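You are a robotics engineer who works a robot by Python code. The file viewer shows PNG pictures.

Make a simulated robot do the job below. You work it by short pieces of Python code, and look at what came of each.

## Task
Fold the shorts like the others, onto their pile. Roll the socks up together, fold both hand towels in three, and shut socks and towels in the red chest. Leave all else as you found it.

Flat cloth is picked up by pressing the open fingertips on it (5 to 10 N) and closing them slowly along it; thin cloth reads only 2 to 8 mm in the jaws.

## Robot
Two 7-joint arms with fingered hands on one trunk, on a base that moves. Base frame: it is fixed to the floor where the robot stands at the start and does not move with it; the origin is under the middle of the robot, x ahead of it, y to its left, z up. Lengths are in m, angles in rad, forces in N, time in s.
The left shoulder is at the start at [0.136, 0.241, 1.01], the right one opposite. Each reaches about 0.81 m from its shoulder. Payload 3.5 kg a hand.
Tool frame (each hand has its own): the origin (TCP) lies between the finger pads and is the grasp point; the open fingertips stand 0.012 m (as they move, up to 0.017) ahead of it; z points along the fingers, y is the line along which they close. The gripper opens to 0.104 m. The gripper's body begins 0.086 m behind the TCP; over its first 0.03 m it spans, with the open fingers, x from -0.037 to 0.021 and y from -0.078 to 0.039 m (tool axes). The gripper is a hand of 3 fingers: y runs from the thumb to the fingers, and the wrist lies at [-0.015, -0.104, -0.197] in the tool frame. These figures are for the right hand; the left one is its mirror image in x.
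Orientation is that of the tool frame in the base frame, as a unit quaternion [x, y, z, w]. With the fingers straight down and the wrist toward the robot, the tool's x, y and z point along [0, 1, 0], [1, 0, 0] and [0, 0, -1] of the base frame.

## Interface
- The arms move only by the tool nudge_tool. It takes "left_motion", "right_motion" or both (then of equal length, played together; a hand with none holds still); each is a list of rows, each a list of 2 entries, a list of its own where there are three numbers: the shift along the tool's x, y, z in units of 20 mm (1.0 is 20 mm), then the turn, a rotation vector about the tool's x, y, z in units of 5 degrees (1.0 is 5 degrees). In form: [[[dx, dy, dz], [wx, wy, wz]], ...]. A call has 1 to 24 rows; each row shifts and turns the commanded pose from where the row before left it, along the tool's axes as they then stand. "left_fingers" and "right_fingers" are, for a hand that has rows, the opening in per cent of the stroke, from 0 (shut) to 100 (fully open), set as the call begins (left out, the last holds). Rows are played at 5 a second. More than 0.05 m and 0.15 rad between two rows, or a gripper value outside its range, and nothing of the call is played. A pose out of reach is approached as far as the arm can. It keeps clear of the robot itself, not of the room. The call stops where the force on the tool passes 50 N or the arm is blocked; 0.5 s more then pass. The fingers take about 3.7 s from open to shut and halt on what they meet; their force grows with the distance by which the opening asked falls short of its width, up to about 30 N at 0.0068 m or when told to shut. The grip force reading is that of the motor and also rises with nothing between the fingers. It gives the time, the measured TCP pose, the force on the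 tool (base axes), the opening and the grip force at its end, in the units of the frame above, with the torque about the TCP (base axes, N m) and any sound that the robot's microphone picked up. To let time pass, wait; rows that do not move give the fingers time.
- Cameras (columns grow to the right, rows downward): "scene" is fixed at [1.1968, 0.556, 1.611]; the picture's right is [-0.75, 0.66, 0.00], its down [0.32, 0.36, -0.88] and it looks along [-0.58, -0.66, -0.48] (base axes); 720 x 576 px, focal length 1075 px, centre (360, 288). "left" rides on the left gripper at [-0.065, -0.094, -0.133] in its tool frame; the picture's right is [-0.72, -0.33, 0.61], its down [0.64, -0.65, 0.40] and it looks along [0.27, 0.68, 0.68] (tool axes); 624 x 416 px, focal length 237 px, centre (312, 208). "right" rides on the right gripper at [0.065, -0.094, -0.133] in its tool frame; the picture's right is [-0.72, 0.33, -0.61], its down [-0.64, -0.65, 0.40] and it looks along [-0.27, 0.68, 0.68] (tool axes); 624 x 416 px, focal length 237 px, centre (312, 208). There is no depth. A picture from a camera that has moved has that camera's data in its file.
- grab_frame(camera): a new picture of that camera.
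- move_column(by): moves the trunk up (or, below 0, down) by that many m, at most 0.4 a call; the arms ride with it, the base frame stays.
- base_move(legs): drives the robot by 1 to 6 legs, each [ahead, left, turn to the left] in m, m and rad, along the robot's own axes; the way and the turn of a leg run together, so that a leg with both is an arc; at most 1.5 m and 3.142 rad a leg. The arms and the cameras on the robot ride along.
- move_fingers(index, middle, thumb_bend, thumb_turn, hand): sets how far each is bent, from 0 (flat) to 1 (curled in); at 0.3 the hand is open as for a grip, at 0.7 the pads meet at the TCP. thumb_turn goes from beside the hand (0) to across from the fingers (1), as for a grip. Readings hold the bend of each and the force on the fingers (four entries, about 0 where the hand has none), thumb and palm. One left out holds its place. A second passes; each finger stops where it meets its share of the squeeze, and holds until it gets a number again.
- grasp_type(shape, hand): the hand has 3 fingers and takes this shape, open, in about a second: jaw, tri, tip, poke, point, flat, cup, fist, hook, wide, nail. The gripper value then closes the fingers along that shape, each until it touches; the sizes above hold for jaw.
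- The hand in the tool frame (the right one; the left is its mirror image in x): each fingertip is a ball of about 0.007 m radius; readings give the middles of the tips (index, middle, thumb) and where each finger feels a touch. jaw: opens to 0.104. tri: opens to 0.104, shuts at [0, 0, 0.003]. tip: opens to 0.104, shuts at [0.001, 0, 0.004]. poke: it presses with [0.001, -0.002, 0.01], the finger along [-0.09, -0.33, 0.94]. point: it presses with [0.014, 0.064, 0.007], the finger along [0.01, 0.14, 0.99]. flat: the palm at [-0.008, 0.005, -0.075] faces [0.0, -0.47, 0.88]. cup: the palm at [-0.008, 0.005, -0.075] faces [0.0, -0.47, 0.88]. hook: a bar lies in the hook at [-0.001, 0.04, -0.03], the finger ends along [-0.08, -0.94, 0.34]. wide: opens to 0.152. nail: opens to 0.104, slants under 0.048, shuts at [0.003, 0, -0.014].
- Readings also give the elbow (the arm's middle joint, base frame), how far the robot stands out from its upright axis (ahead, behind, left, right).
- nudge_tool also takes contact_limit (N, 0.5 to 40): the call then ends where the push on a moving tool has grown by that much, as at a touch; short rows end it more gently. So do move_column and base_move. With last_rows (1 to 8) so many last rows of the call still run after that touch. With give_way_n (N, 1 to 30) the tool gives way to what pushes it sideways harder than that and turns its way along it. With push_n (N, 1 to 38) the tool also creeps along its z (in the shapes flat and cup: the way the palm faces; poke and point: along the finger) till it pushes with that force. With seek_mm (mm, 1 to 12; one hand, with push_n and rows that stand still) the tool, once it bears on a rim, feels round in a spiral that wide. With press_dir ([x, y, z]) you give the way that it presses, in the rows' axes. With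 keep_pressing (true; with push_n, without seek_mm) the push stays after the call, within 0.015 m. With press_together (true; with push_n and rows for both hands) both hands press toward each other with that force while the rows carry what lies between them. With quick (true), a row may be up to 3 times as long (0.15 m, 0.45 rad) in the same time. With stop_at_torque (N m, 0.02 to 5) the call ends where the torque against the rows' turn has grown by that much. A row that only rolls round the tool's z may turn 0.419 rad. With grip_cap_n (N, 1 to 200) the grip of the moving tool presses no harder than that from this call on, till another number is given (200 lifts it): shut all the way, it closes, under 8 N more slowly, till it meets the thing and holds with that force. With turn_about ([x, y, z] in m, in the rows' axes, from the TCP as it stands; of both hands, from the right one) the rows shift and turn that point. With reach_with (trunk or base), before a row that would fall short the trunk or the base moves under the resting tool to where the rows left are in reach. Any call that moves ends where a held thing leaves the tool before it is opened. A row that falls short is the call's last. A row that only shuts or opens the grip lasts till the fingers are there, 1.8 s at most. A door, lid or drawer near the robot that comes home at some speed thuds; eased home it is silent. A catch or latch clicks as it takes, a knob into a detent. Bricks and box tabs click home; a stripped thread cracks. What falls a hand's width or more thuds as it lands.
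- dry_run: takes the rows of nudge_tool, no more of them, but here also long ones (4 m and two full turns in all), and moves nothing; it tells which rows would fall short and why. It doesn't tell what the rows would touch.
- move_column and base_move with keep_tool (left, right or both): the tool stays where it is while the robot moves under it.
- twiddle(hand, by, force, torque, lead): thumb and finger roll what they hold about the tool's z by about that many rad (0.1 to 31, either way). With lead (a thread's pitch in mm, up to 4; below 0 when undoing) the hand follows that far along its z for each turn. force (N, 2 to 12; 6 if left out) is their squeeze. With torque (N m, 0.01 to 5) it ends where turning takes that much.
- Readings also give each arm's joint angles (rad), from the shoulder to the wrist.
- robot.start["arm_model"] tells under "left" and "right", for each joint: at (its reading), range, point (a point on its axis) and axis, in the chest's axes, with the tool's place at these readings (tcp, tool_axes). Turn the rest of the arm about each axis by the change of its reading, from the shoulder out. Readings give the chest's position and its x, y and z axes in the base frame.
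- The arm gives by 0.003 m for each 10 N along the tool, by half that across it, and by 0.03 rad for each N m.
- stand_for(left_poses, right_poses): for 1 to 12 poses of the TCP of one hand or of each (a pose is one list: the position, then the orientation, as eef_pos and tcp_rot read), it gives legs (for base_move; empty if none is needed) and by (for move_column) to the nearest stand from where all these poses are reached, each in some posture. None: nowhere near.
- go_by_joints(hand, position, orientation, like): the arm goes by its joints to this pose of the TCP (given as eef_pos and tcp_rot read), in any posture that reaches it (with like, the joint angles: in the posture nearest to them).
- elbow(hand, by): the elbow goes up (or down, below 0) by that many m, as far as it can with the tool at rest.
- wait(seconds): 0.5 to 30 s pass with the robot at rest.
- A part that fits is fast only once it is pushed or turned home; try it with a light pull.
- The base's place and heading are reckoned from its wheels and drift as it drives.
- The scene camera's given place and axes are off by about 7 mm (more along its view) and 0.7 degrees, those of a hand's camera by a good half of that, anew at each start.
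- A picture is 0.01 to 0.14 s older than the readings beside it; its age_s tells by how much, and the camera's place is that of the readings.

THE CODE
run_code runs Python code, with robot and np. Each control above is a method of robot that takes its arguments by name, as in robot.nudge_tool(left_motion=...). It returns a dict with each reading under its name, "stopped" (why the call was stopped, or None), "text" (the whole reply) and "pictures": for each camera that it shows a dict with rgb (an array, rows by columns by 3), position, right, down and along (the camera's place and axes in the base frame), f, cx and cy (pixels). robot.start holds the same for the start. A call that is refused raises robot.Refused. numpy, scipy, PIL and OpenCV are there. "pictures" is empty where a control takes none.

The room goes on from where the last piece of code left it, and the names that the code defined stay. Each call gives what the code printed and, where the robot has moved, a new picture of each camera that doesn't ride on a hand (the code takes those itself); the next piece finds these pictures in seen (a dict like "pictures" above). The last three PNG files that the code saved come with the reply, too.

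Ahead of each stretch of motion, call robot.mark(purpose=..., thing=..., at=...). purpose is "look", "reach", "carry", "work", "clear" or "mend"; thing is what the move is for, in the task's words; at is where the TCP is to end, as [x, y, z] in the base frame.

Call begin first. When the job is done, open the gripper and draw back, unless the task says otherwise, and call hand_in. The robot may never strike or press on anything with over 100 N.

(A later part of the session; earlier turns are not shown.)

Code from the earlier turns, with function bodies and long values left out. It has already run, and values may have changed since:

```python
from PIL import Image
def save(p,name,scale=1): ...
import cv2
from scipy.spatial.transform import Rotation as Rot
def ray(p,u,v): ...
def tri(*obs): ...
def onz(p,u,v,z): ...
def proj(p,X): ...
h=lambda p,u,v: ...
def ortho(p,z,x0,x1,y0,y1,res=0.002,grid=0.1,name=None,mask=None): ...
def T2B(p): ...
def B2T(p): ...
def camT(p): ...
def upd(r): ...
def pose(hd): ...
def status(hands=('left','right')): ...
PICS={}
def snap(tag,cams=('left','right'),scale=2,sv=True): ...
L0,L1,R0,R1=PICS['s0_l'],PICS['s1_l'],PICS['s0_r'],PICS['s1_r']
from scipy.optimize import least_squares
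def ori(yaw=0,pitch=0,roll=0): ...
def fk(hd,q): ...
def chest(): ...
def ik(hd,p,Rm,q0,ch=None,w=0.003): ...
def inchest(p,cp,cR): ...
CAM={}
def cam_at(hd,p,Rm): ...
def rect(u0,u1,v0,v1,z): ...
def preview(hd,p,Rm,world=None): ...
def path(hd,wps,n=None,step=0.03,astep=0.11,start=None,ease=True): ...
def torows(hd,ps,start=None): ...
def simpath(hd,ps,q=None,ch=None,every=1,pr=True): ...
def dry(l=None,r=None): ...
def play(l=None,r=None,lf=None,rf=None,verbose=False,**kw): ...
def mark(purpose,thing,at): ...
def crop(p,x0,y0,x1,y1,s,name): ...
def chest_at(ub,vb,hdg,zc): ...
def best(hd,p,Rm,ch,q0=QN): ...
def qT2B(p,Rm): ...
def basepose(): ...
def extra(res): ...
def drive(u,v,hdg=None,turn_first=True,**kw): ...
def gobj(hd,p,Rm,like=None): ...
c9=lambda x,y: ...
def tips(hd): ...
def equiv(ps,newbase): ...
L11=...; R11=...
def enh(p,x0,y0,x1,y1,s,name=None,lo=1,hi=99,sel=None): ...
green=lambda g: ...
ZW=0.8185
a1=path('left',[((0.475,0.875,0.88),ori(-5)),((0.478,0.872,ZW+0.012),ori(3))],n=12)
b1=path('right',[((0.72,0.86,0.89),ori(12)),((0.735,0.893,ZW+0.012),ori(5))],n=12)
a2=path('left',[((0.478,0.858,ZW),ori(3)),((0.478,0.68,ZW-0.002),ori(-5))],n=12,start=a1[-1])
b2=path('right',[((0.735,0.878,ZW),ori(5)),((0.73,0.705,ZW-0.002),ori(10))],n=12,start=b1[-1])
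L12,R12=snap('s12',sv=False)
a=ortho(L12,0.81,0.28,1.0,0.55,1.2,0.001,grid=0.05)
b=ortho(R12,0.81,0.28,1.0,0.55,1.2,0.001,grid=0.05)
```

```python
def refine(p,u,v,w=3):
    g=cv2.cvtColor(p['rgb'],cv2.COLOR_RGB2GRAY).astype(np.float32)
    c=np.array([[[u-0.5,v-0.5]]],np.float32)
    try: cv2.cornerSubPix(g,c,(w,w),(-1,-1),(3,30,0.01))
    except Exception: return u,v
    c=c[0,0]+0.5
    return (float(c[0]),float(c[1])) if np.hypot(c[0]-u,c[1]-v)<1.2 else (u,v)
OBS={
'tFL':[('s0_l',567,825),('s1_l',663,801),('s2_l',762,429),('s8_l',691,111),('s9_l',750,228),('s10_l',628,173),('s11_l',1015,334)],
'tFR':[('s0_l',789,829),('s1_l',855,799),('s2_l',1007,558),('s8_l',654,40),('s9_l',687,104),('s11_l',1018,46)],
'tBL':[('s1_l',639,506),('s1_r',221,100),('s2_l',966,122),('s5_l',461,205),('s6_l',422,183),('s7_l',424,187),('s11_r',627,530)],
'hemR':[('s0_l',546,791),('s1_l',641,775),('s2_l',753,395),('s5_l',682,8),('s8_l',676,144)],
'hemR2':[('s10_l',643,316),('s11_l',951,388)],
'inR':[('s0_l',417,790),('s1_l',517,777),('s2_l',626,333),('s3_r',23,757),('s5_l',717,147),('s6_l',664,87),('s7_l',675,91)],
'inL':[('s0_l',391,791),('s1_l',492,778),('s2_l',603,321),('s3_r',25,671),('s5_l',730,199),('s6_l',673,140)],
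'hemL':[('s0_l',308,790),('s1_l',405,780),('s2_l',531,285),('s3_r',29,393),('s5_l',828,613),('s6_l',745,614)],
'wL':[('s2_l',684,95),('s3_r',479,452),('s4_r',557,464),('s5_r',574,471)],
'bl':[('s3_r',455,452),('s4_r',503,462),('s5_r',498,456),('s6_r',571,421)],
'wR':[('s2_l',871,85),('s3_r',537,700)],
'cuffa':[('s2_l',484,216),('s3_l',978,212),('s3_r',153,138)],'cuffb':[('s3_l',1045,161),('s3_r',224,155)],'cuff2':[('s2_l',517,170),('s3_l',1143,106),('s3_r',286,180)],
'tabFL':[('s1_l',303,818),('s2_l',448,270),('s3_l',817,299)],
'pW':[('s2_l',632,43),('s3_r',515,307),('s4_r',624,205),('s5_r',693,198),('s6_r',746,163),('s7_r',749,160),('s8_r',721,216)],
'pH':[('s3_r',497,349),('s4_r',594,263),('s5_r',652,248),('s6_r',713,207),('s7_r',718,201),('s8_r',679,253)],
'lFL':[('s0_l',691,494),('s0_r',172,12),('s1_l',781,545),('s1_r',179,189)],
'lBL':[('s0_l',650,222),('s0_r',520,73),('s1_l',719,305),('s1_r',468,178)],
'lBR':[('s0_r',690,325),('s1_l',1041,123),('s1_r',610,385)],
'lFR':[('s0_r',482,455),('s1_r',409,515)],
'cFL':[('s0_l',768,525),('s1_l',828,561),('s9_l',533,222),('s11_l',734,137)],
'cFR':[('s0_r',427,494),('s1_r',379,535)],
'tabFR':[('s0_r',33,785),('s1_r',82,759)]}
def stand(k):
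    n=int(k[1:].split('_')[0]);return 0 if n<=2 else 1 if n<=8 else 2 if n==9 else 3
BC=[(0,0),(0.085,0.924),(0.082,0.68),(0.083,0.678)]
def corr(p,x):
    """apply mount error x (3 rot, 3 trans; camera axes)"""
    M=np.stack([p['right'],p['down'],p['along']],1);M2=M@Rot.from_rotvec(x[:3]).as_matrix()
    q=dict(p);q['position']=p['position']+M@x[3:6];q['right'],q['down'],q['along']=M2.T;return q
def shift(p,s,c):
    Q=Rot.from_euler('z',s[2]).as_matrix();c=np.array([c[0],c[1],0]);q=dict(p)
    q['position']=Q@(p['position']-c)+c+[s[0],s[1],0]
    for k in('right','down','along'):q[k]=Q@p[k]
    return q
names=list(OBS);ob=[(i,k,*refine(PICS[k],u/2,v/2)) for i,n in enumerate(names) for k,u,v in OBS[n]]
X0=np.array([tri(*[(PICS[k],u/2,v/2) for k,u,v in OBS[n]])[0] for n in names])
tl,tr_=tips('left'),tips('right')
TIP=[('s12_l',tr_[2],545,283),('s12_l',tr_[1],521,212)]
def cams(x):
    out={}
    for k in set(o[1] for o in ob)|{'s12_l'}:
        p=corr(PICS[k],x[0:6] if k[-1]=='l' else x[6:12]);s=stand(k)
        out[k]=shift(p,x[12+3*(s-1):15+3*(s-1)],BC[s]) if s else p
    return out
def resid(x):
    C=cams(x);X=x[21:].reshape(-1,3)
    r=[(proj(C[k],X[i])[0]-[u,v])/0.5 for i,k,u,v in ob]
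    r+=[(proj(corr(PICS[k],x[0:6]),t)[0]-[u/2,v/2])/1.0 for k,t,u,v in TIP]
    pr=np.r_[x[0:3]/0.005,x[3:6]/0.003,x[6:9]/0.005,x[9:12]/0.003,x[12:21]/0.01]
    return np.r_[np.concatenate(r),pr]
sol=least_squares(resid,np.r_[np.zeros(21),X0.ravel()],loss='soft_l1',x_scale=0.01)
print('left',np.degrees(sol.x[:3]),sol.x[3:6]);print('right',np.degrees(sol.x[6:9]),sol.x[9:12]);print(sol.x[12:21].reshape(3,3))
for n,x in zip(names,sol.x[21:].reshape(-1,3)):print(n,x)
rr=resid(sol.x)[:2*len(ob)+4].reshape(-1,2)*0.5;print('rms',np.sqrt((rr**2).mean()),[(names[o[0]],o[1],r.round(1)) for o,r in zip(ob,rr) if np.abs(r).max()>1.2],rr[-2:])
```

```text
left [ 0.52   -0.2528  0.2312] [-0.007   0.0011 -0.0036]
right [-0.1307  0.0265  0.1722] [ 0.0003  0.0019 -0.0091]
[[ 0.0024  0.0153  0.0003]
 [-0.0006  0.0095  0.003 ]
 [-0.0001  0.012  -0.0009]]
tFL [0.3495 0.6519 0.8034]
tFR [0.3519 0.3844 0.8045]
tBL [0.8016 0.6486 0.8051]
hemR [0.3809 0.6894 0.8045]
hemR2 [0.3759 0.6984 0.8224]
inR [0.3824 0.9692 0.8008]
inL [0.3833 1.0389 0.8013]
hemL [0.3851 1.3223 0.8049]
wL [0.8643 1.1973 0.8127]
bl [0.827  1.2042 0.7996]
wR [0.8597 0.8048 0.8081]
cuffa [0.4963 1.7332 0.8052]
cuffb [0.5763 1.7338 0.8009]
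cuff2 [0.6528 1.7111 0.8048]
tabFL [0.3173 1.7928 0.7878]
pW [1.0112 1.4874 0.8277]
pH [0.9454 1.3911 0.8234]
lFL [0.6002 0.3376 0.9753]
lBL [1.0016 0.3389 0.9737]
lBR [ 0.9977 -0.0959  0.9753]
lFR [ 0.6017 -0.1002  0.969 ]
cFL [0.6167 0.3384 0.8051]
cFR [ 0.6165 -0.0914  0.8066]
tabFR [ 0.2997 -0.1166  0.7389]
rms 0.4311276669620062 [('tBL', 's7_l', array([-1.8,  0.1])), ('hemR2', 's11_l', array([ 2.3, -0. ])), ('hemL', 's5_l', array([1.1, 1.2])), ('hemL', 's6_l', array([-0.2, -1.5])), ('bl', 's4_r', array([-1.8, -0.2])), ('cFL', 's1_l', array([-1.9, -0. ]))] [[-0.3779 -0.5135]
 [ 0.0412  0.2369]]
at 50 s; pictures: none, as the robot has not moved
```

```python
def overlay_tips(p,T,x,box,s=8):
    x0,y0,x1,y1=box
    g=p['rgb'][y0:y1,x0:x1].astype(np.float32);g=(np.clip(g/160,0,1)**0.7*255).astype(np.uint8)
    im=cv2.resize(g,None,fx=s,fy=s,interpolation=cv2.INTER_CUBIC)
    for c,col in((p,(255,0,0)),(corr(p,x),(0,255,255))):
        uv,d=proj(c,T)
        for a,b in zip(uv,d): cv2.circle(im,(int((a[0]-x0)*s),int((a[1]-y0)*s)),int(0.007*237/b*s),col,1)
    return im
tipT=lambda hd,c,T:(lambda Rm:(c['position']-Rm@CAM[hd]['position'])+np.array(T)@Rm.T)(np.stack([c['right'],c['down'],c['along']],1)@np.stack([CAM[hd]['right'],CAM[hd]['down'],CAM[hd]['along']],0))
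a=overlay_tips(L1,tipT('left',L1,robot.start['left_fingertips']),sol.x[:6],(280,180,390,360),6)
b=overlay_tips(R1,tipT('right',R1,robot.start['right_fingertips']),sol.x[6:12],(240,180,350,360),6)
Image.fromarray(np.hstack([a,b])).save('c1.png')
```

```text
at 50 s; pictures: c1.png
```

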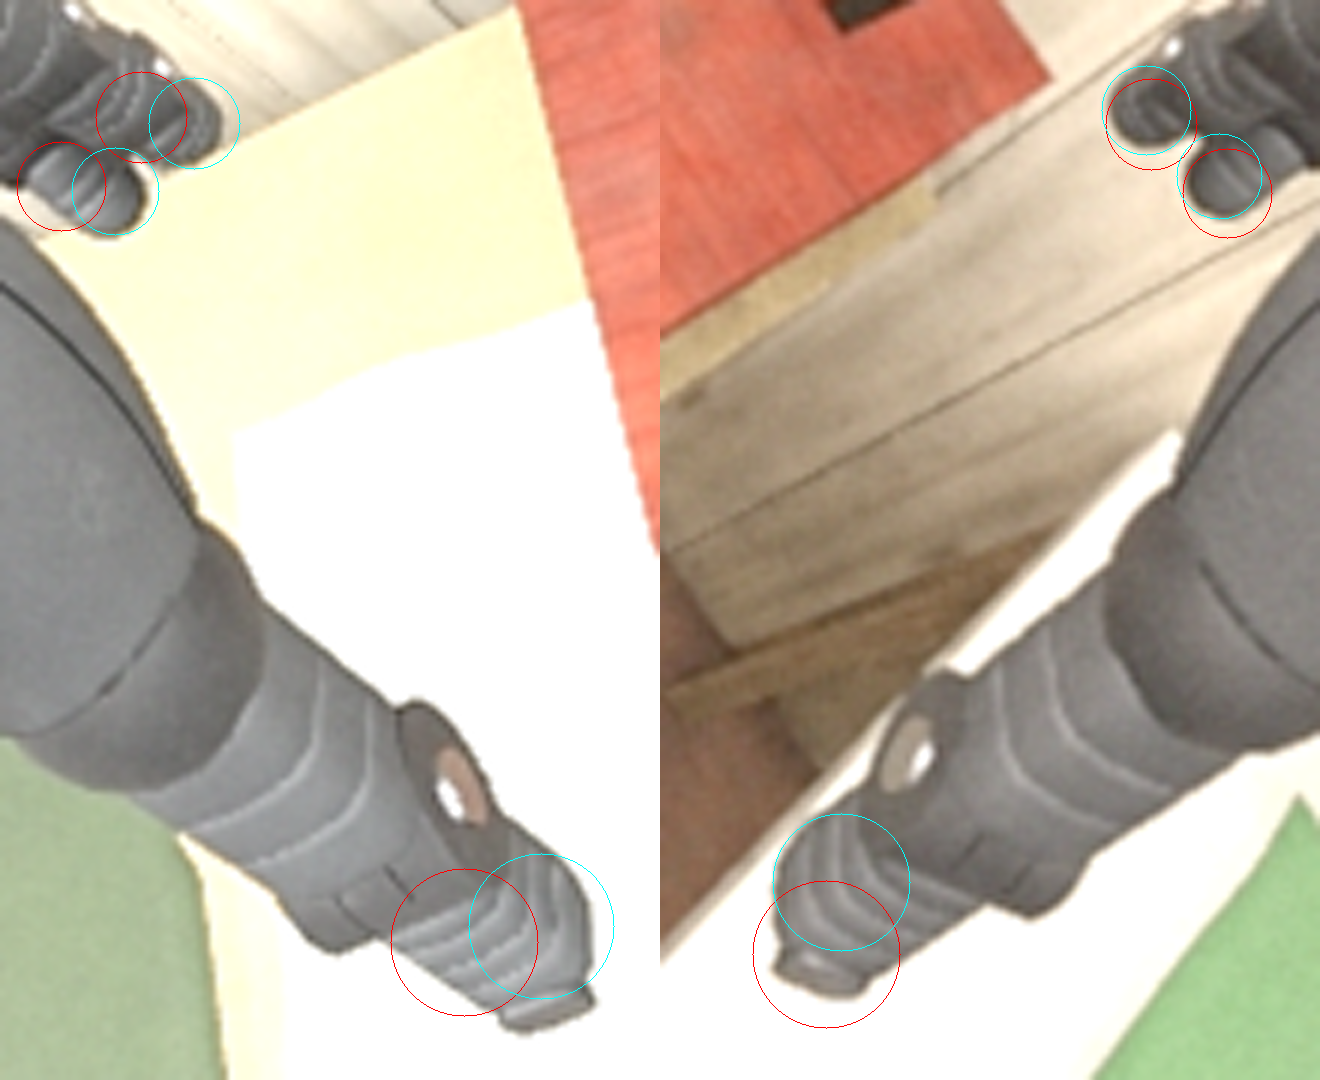

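```python
TL=tipT('left',L1,robot.start['left_fingertips']);TR=tipT('right',R1,robot.start['right_fingertips'])
own=[(L1,0,TL[0],280+180/6,180+122/6,.6),(L1,0,TL[1],280+103/6,180+192/6,.6),(L1,0,TL[2],280+525/6,180+950/6,2),(R1,6,TR[0],240+492/6,180+108/6,.6),(R1,6,TR[1],240+567/6,180+176/6,.6),(R1,6,TR[2],240+175/6,180+915/6,2)]
def resid2(x): return np.r_[resid(x),np.concatenate([(proj(corr(p,x[o:o+6]),t)[0]-[u,v])/s for p,o,t,u,v,s in own])]
sol=least_squares(resid2,sol.x,loss='soft_l1',x_scale=0.01)
print('left',np.degrees(sol.x[:3]),sol.x[3:6]);print('right',np.degrees(sol.x[6:9]),sol.x[9:12]);print(sol.x[12:21].reshape(3,3))
for n,x in zip(names,sol.x[21:].reshape(-1,3)):print(n,x)
CORR={'left':sol.x[:6].copy(),'right':sol.x[6:12].copy()}
def snap(tag,cams=('left','right'),scale=2,sv=True):
    out=[]
    for c in cams:
        p=camT(robot.grab_frame(camera=c)['pictures'][c])
        if c in CORR: p=corr(p,CORR[c])
        PICS[tag+'_'+c[0]]=p
        if sv: save(p,f'{tag}_{c[0]}.png',scale)
        out.append(p)
    return out
cL11,cL12,cR11,cR12=corr(L11,CORR['left']),corr(L12,CORR['left']),corr(R11,CORR['right']),corr(R12,CORR['right'])
print('notch',tri((cL12,712/2,345/2),(cR11,430/4,70+465/4)))
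print('kink',tri((cL12,1062/2,514/2),(cL11,280+772/5,180+418/5)))
print('flap corner',tri((cL12,1232/2,645/2),(cL11,280+938/5,180+423/5)))
print('waist flap corner',tri((cL12,541/2,170/2),(cR11,1145/4,70+348/4)))
print('lower notch',tri((cL12,918/2,134/2),(cR11,628/4,70+843/4)))
```

```text
left [ 0.5082 -0.2957  0.2537] [-0.0054  0.0013 -0.0026]
right [-0.1953 -0.0423  0.1932] [-0.0003  0.0018 -0.0076]
[[ 0.003   0.0151  0.0005]
 [-0.      0.009   0.0032]
 [ 0.0006  0.0111 -0.0007]]
tFL [0.3496 0.6518 0.8021]
tFR [0.3522 0.3841 0.8031]
tBL [0.8017 0.6484 0.8038]
hemR [0.3811 0.6893 0.8029]
hemR2 [0.3754 0.6989 0.8241]
inR [0.3824 0.9694 0.7994]
inL [0.3833 1.039  0.7999]
hemL [0.3851 1.3222 0.8036]
wL [0.8649 1.1976 0.8112]
bl [0.8273 1.2043 0.7988]
wR [0.86   0.8047 0.8062]
cuffa [0.4967 1.7324 0.8043]
cuffb [0.5766 1.7332 0.7997]
cuff2 [0.6531 1.7105 0.8036]
tabFL [0.3178 1.7912 0.788 ]
pW [1.0116 1.4871 0.826 ]
pH [0.9458 1.391  0.8218]
lFL [0.6002 0.3371 0.9743]
lBL [1.0016 0.3386 0.972 ]
lBR [ 0.9974 -0.0959  0.9735]
lFR [ 0.601  -0.1     0.9688]
cFL [0.6168 0.338  0.8038]
cFR [ 0.6154 -0.0912  0.8074]
tabFR [ 0.2982 -0.1158  0.7288]
notch (array([0.5501, 0.8248, 0.8046]), [0.0014, 0.0014])
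kink (array([0.4148, 0.7803, 0.8256]), [0.0002, 0.0002])
flap corner (array([0.3837, 0.7737, 0.8101]), [0.0006, 0.0006])
waist flap corner (array([0.8349, 0.8538, 0.8213]), [0.0003, 0.0003])
lower notch (array([0.5715, 0.7005, 0.8006]), [0.0001, 0.0001])
at 50 s; pictures: none, as the robot has not moved
```

```python
ZW=0.8168
a2=path('left',[((0.478,0.858,ZW+0.002),ori(3)),((0.478,0.84,ZW),ori(3)),((0.478,0.775,ZW),ori(0))],n=8,ease=False)
b2=path('right',[((0.74,0.882,ZW+0.002),ori(5)),((0.745,0.868,ZW),ori(5)),((0.745,0.805,ZW),ori(8))],n=8,ease=False)
mark('mend','shorts',(0.478,0.68,ZW))
play(a2,b2);status()
L13,R13=snap('s13',sv=False)
Image.fromarray(np.vstack([enh(L13,0,0,624,416,2,sel=green,lo=0.2),enh(R13,0,0,624,416,2,sel=green,lo=0.2)])).save('c1.png')
```

```text
>> left joints allow a turn about the tool's z of: [2.618, -1.745] | right joints allow a turn about the tool's z of: [1.047, -1.745]
t 51.8 stopped None
left p [0.4793 0.7749 0.8171] y [ 1.    0.01 -0.  ] z [-0.  0. -1.] F [-0.   0.3  0.9] gap 0.0969 gf 0.0 elb [0.31 1.06 0.99] q [ 1.28  0.15 -1.57  2.02  0.47 -1.6   1.37]
right p [0.7452 0.8048 0.8174] y [0.99 0.14 0.  ] z [ 0.    0.01 -1.  ] F [0.1 0.4 0.3] gap 0.1037 gf 0.0 elb [0.53 0.52 0.98] q [ 1.17  0.36 -1.    1.39  0.39 -1.44  1.08]
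base [0.0835 0.6781] 0.427 chest [0.1493 0.7065 1.1336] out [0.72, 0.24, 0.32, 0.4] travel [-0.227, 0.527]
at 52 s; pictures: scene, c1.png
```

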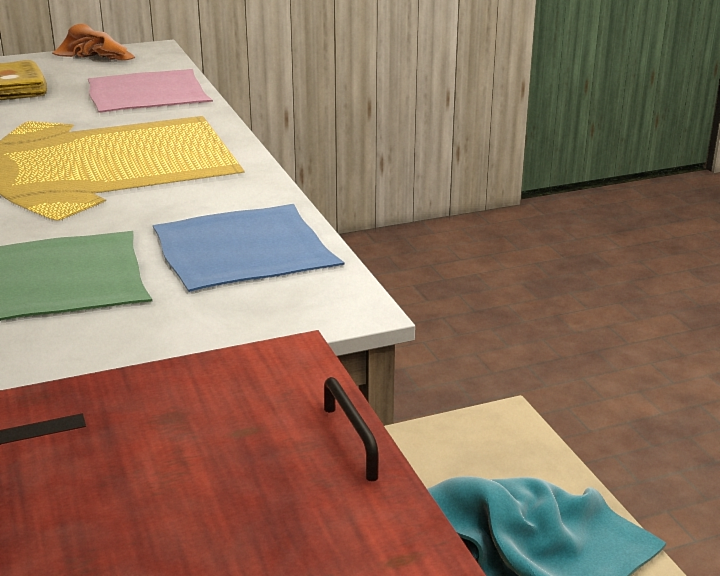

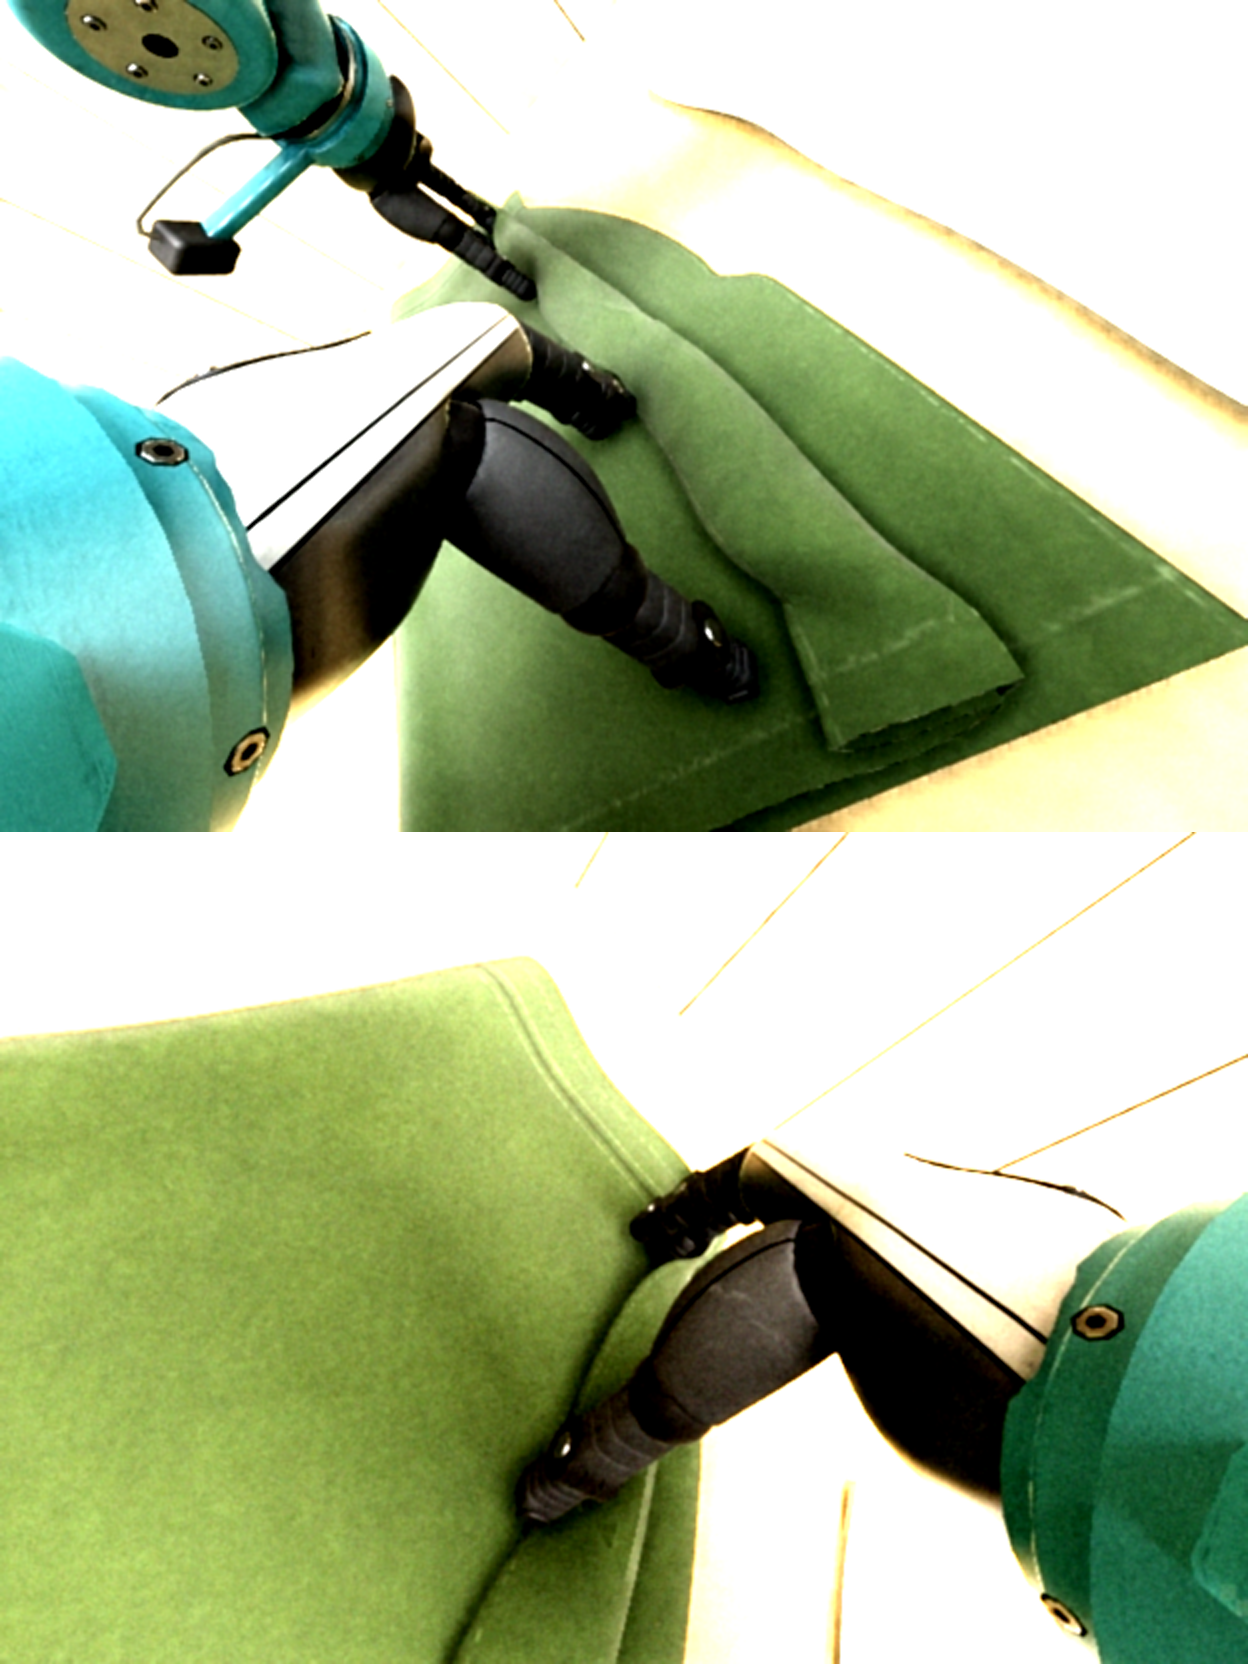

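```python
a2=path('left',[((0.478,0.715,ZW),ori(-3))],n=6,ease=False)
b2=path('right',[((0.742,0.742,ZW),ori(12))],n=6,ease=False)
play(a2,b2);status()
L14,R14=snap('s14',sv=False)
Image.fromarray(np.vstack([enh(L14,0,0,624,416,2,sel=green,lo=0.2),enh(R14,0,0,624,416,2,sel=green,lo=0.2)])).save('c1.png')
a=ortho(L14,0.805,0.28,1.0,0.55,1.2,0.001,grid=0.05);b=ortho(R14,0.805,0.28,1.0,0.55,1.2,0.001,grid=0.05)
Image.fromarray(np.hstack([a,b])).save('o.png')
```

```text
>> left joints allow a turn about the tool's z of: [2.618, -1.047] | right joints allow a turn about the tool's z of: [1.571, -1.92]
t 55.4 stopped None
left p [0.4768 0.7154 0.8174] y [ 1.   -0.05  0.  ] z [ 0.  0. -1.] F [0.  0.2 1.3] gap 0.0972 gf 0.1 elb [0.32 1.01 0.98] q [ 1.26 -0.02 -1.59  1.92  0.44 -1.62  1.36]
right p [0.742  0.7426 0.8169] y [ 0.98  0.21 -0.  ] z [-0.   -0.01 -1.  ] F [-0.1  0.8  1. ] gap 0.104 gf 0.0 elb [0.52 0.46 0.98] q [ 1.09  0.56 -0.95  1.59  0.46 -1.42  0.99]
base [0.0834 0.6782] 0.427 chest [0.1493 0.7066 1.1336] out [0.7, 0.24, 0.3, 0.46] travel [-0.227, 0.527]
at 55 s; pictures: scene, c1.png, o.png
```

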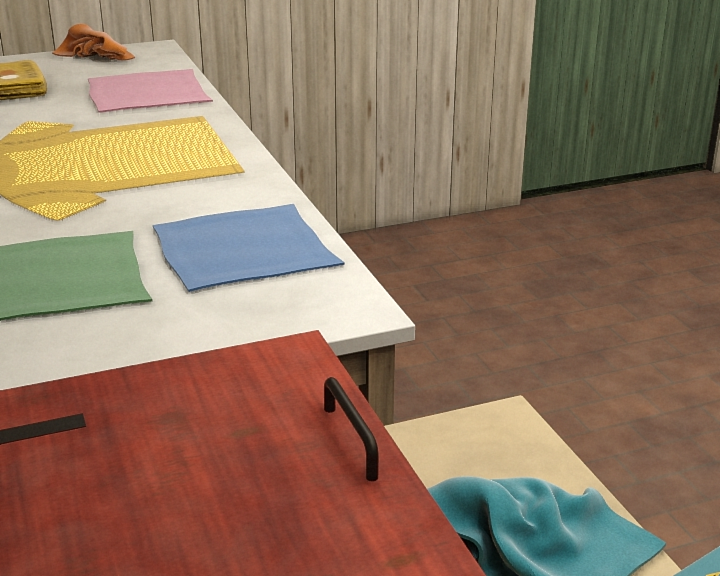

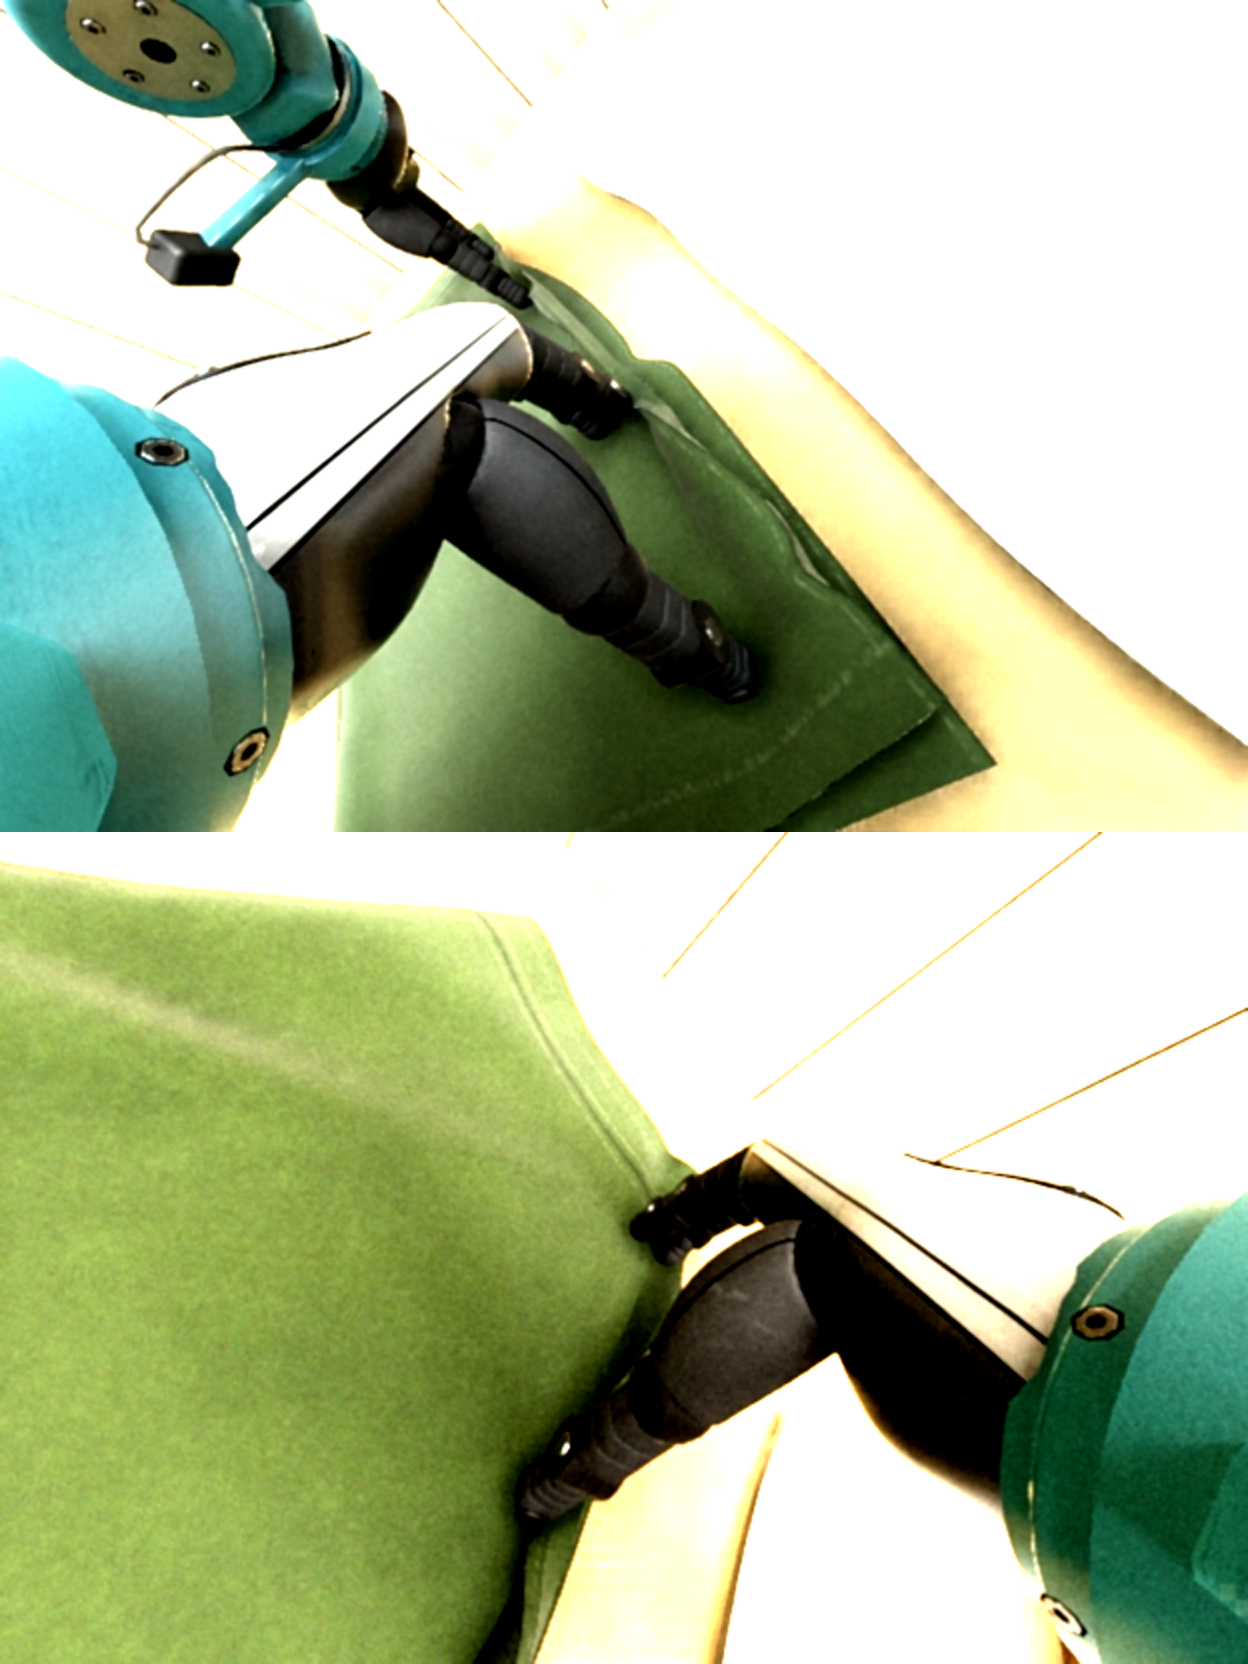

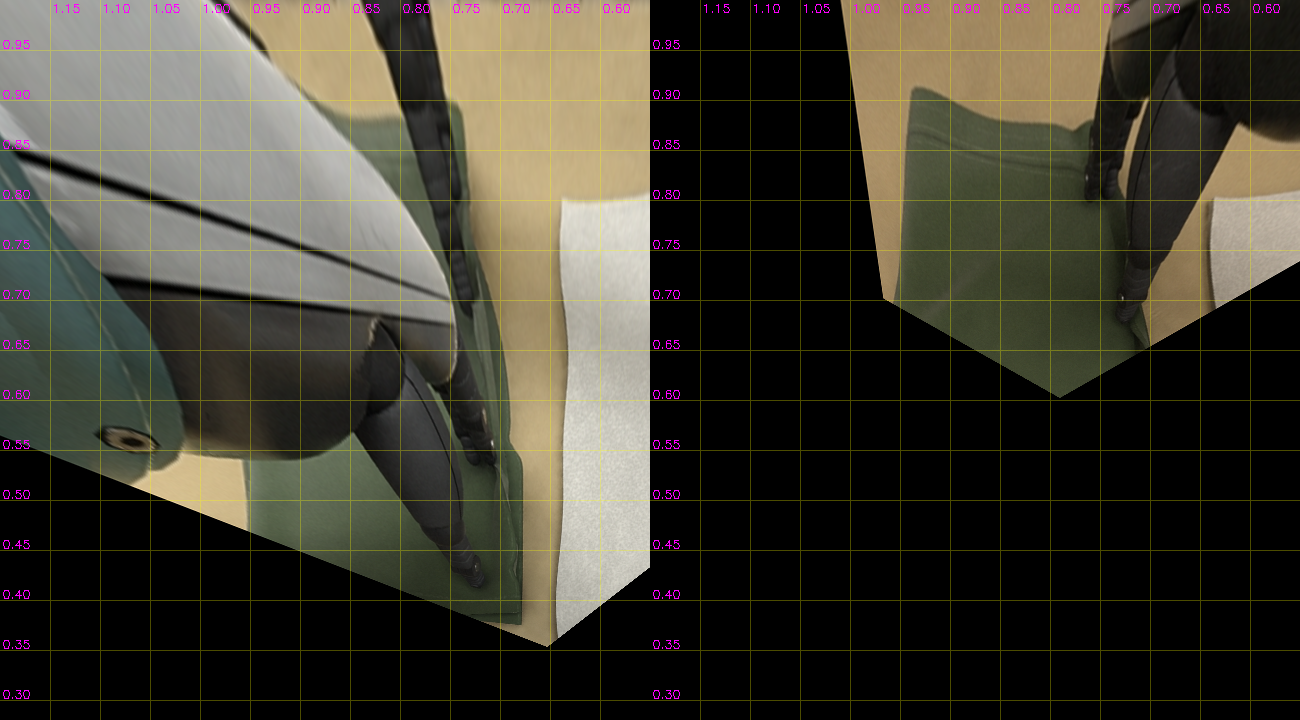

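```python
a=path('left',[((0.477,0.688,0.8195),ori(-5)),((0.478,0.676,0.84),ori(-6)),((0.50,0.80,0.93),ori(-12)),((0.55,0.95,0.97),ori(-14))],n=18,ease=True)
b=path('right',[((0.741,0.715,0.822),ori(13)),((0.738,0.70,0.845),ori(13)),((0.68,0.69,0.93),ori(12)),((0.57,0.70,0.97),ori(10))],n=18,ease=True)
simpath('left',a,every=6);simpath('right',b,every=3)
d=robot.dry_run(left_motion=torows('left',a),right_motion=torows('right',b))['text'];print(d)
```

```text
0 [0.477 0.707 0.818] [ 1.26 -0.05 -1.59  1.9   0.44 -1.61  1.36] 0.0 [0.32 1.   0.98]
6 [0.488 0.73  0.897] [ 1.38  0.01 -1.4   1.99  0.65 -1.66  1.2 ] 0.0 [0.34 1.03 1.02]
12 [0.519 0.866 0.954] [ 1.46  0.39 -1.17  2.04  0.93 -1.52  0.84] 0.0 [0.29 1.13 1.05]
17 [0.55 0.95 0.97] [ 1.48  0.53 -1.09  1.88  1.08 -1.41  0.55] 0.0 [0.26 1.16 1.07]
0 [0.742 0.737 0.817] [ 1.08  0.58 -0.94  1.6   0.47 -1.41  0.99] 0.0 [0.52 0.45 0.98]
3 [0.739 0.702 0.838] [ 1.07  0.7  -0.9   1.72  0.54 -1.43  0.96] 0.0 [0.52 0.42 0.99]
6 [0.719 0.693 0.887] [ 1.12  0.74 -0.85  1.87  0.61 -1.58  0.99] 0.0 [0.53 0.41 1.  ]
9 [0.682 0.69  0.929] [ 1.16  0.76 -0.82  2.03  0.67 -1.75  1.06] 0.0 [0.53 0.4  1.01]
12 [0.639 0.692 0.953] [ 1.19  0.74 -0.8   2.19  0.71 -1.92  1.17] 0.0 [0.53 0.41 1.02]
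15 [0.587 0.697 0.968] [ 1.4   0.77 -1.02  2.34  0.88 -1.98  1.46] 0.0 [0.55 0.41 1.06]
17 [0.57 0.7  0.97] [ 1.49  0.77 -1.12  2.38  0.94 -1.98  1.57] 0.0 [0.55 0.42 1.08]
every row is in reach
left fingertips at the last pose, as now bent (base frame): [[0.884, 0.671, 0.967], [0.894, 0.686, 0.965], [0.789, 0.743, 0.967]]
right fingertips at the last pose, as now bent (base frame): [[0.831, 0.463, 0.967], [0.828, 0.446, 0.967], [0.713, 0.477, 0.968]]
at 56 s; pictures: scene
```

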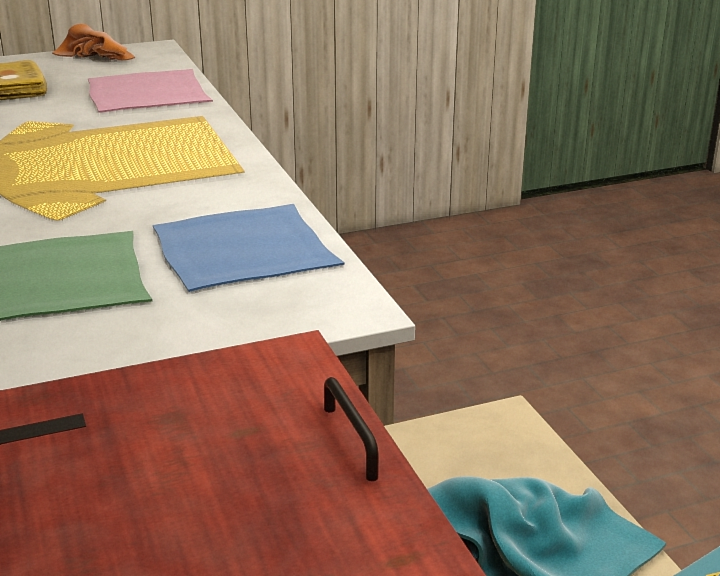

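```python
b=path('right',[((0.741,0.715,0.822),ori(13)),((0.738,0.705,0.845),ori(12)),((0.68,0.705,0.925),ori(8)),((0.59,0.715,0.95),ori(5))],n=18,ease=True)
mark('reach','shorts',a[-1][0])
play(a,b,lf=60,rf=60);status()
L15,R15=snap('s15')
a=ortho(L15,0.806,0.28,1.0,0.55,1.2,0.001,grid=0.05);b=ortho(R15,0.806,0.28,1.0,0.55,1.2,0.001,grid=0.05)
Image.fromarray(np.hstack([a,b])).save('o.png')
```

```text
>> left joints allow a turn about the tool's z of: [2.443, -0.873] | right joints allow a turn about the tool's z of: [1.92, -2.094] | stopped in row 6 (left hand): the held thing left the tool; the commanded pose is now the measured one
STOPPED stopped in row 6 (left hand): the held thing left the tool; the commanded pose is now the measured one
t 57.7 stopped stopped in row 6 (left hand): the held thing left the tool; the commanded pose is now the measured one
left p [0.4811 0.6898 0.8668] y [ 0.99 -0.14  0.  ] z [ 0. -0. -1.] F [ 0.4 -0.4 -0.1] gap 0.0558 gf 0.0 elb [0.34 0.99 1.02] q [ 1.37 -0.1  -1.52  1.9   0.58 -1.63  1.32]
right p [0.7361 0.7046 0.8503] y [ 0.98  0.21 -0.  ] z [-0.    0.01 -1.  ] F [ 0.4 -0.5  0.1] gap 0.0517 gf 0.2 elb [0.52 0.42 0.99] q [ 1.08  0.69 -0.88  1.74  0.55 -1.47  0.98]
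base [0.0834 0.6782] 0.427 chest [0.1491 0.7066 1.1339] out [0.67, 0.24, 0.3, 0.49] travel [-0.228, 0.526]
at 58 s; pictures: scene, s15_l.png, s15_r.png, o.png
```

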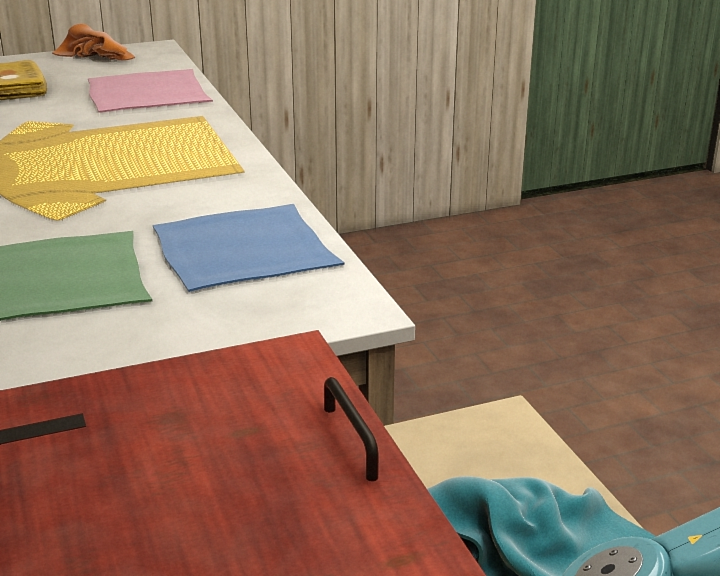

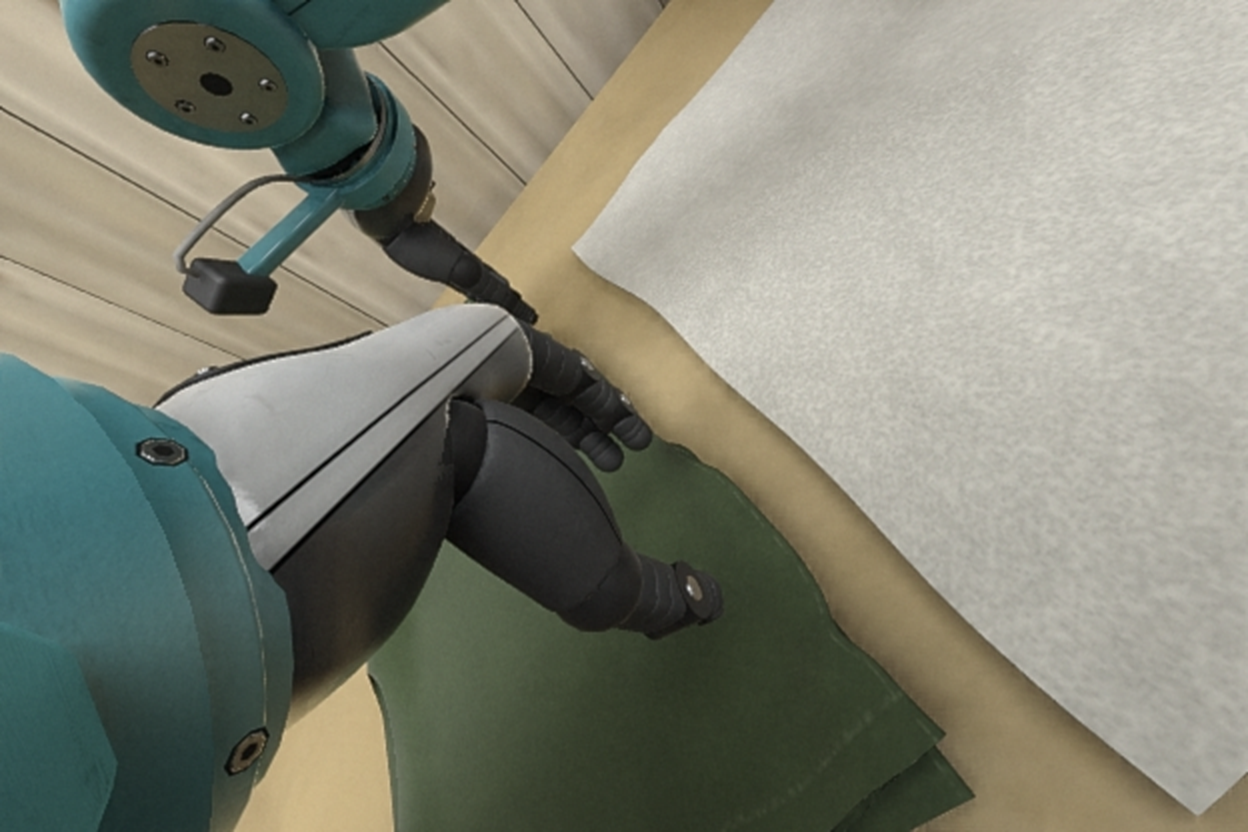

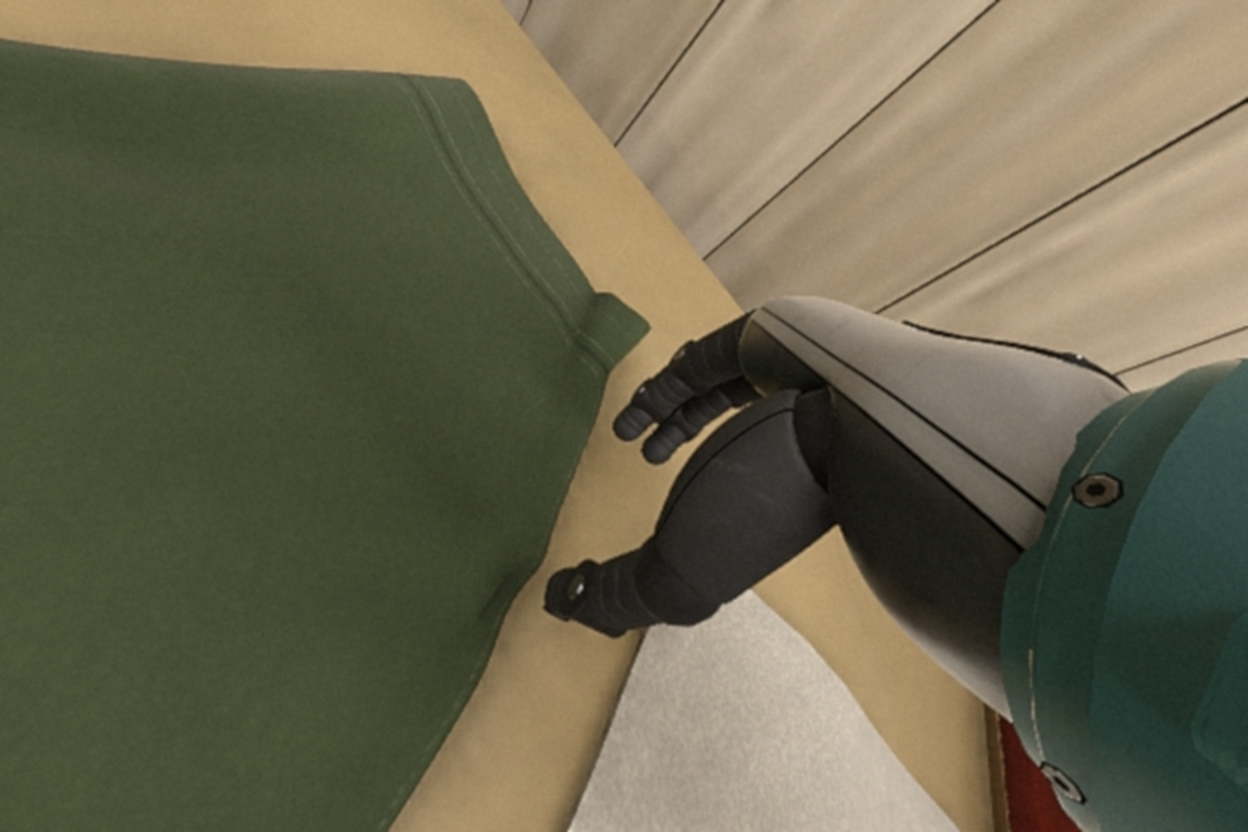

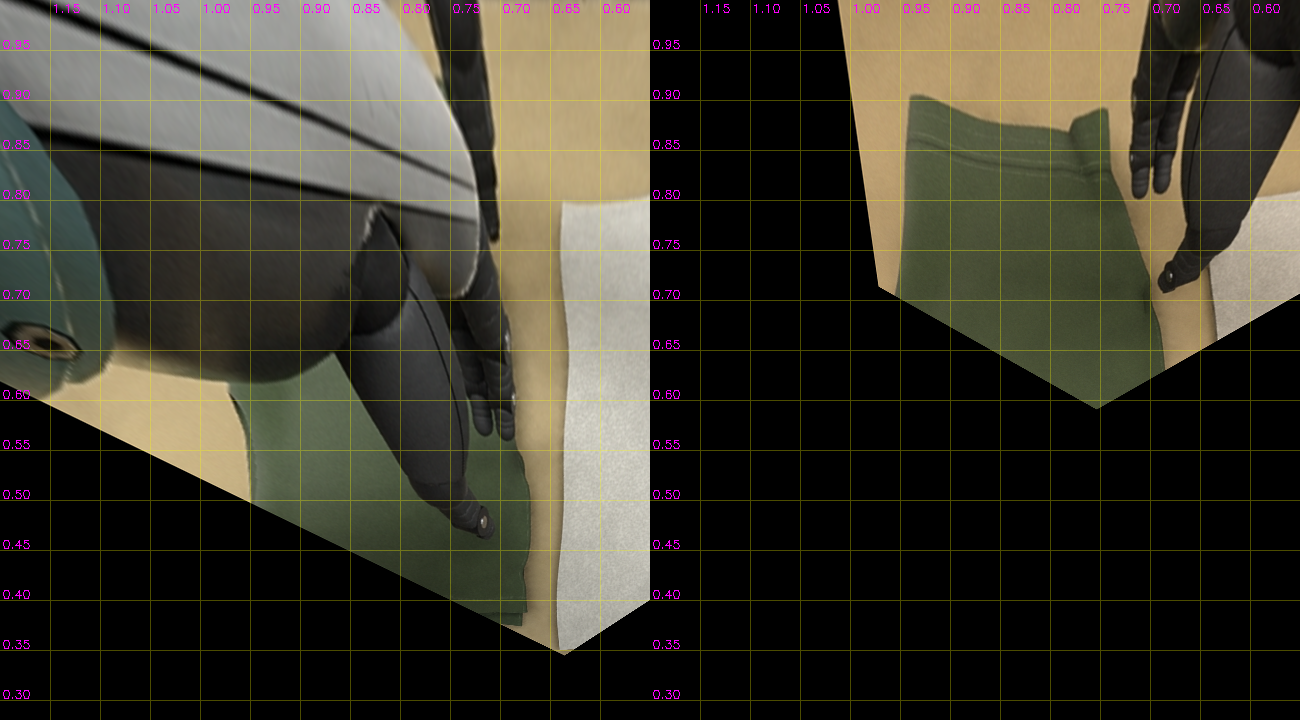

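```python
a=path('left',[((0.50,0.80,0.93),ori(-12)),((0.55,0.95,0.96),ori(-14))],n=12,ease=True)
b=path('right',[((0.68,0.705,0.92),ori(8)),((0.59,0.715,0.95),ori(5))],n=12,ease=True)
play(a,b);status()
L16,R16=snap('s16')
a=ortho(L16,0.806,0.28,1.0,0.55,1.2,0.001,grid=0.05);b=ortho(R16,0.806,0.28,1.0,0.55,1.2,0.001,grid=0.05)
Image.fromarray(np.hstack([a,b])).save('o.png')
```

```text
>> left joints allow a turn about the tool's z of: [2.094, -2.967] | right joints allow a turn about the tool's z of: [1.396, -4.363]
t 60.8 stopped None
left p [0.5498 0.9501 0.96  ] y [ 0.97 -0.24  0.  ] z [ 0.  0. -1.] F [-0.   0.1  1. ] gap 0.0646 gf 0.1 elb [0.25 1.17 1.08] q [ 1.54  0.57 -1.2   1.88  1.1  -1.31  0.59]
right p [0.5903 0.7148 0.95  ] y [1.   0.09 0.  ] z [ 0. -0. -1.] F [0.2 0.2 0.2] gap 0.0609 gf 0.0 elb [0.55 0.43 1.05] q [ 1.4   0.69 -1.11  2.28  0.8  -2.01  1.56]
base [0.0835 0.6781] 0.427 chest [0.1492 0.7063 1.134 ] out [0.6, 0.24, 0.45, 0.48] travel [-0.228, 0.526]
at 61 s; pictures: scene, s16_l.png, s16_r.png, o.png
```

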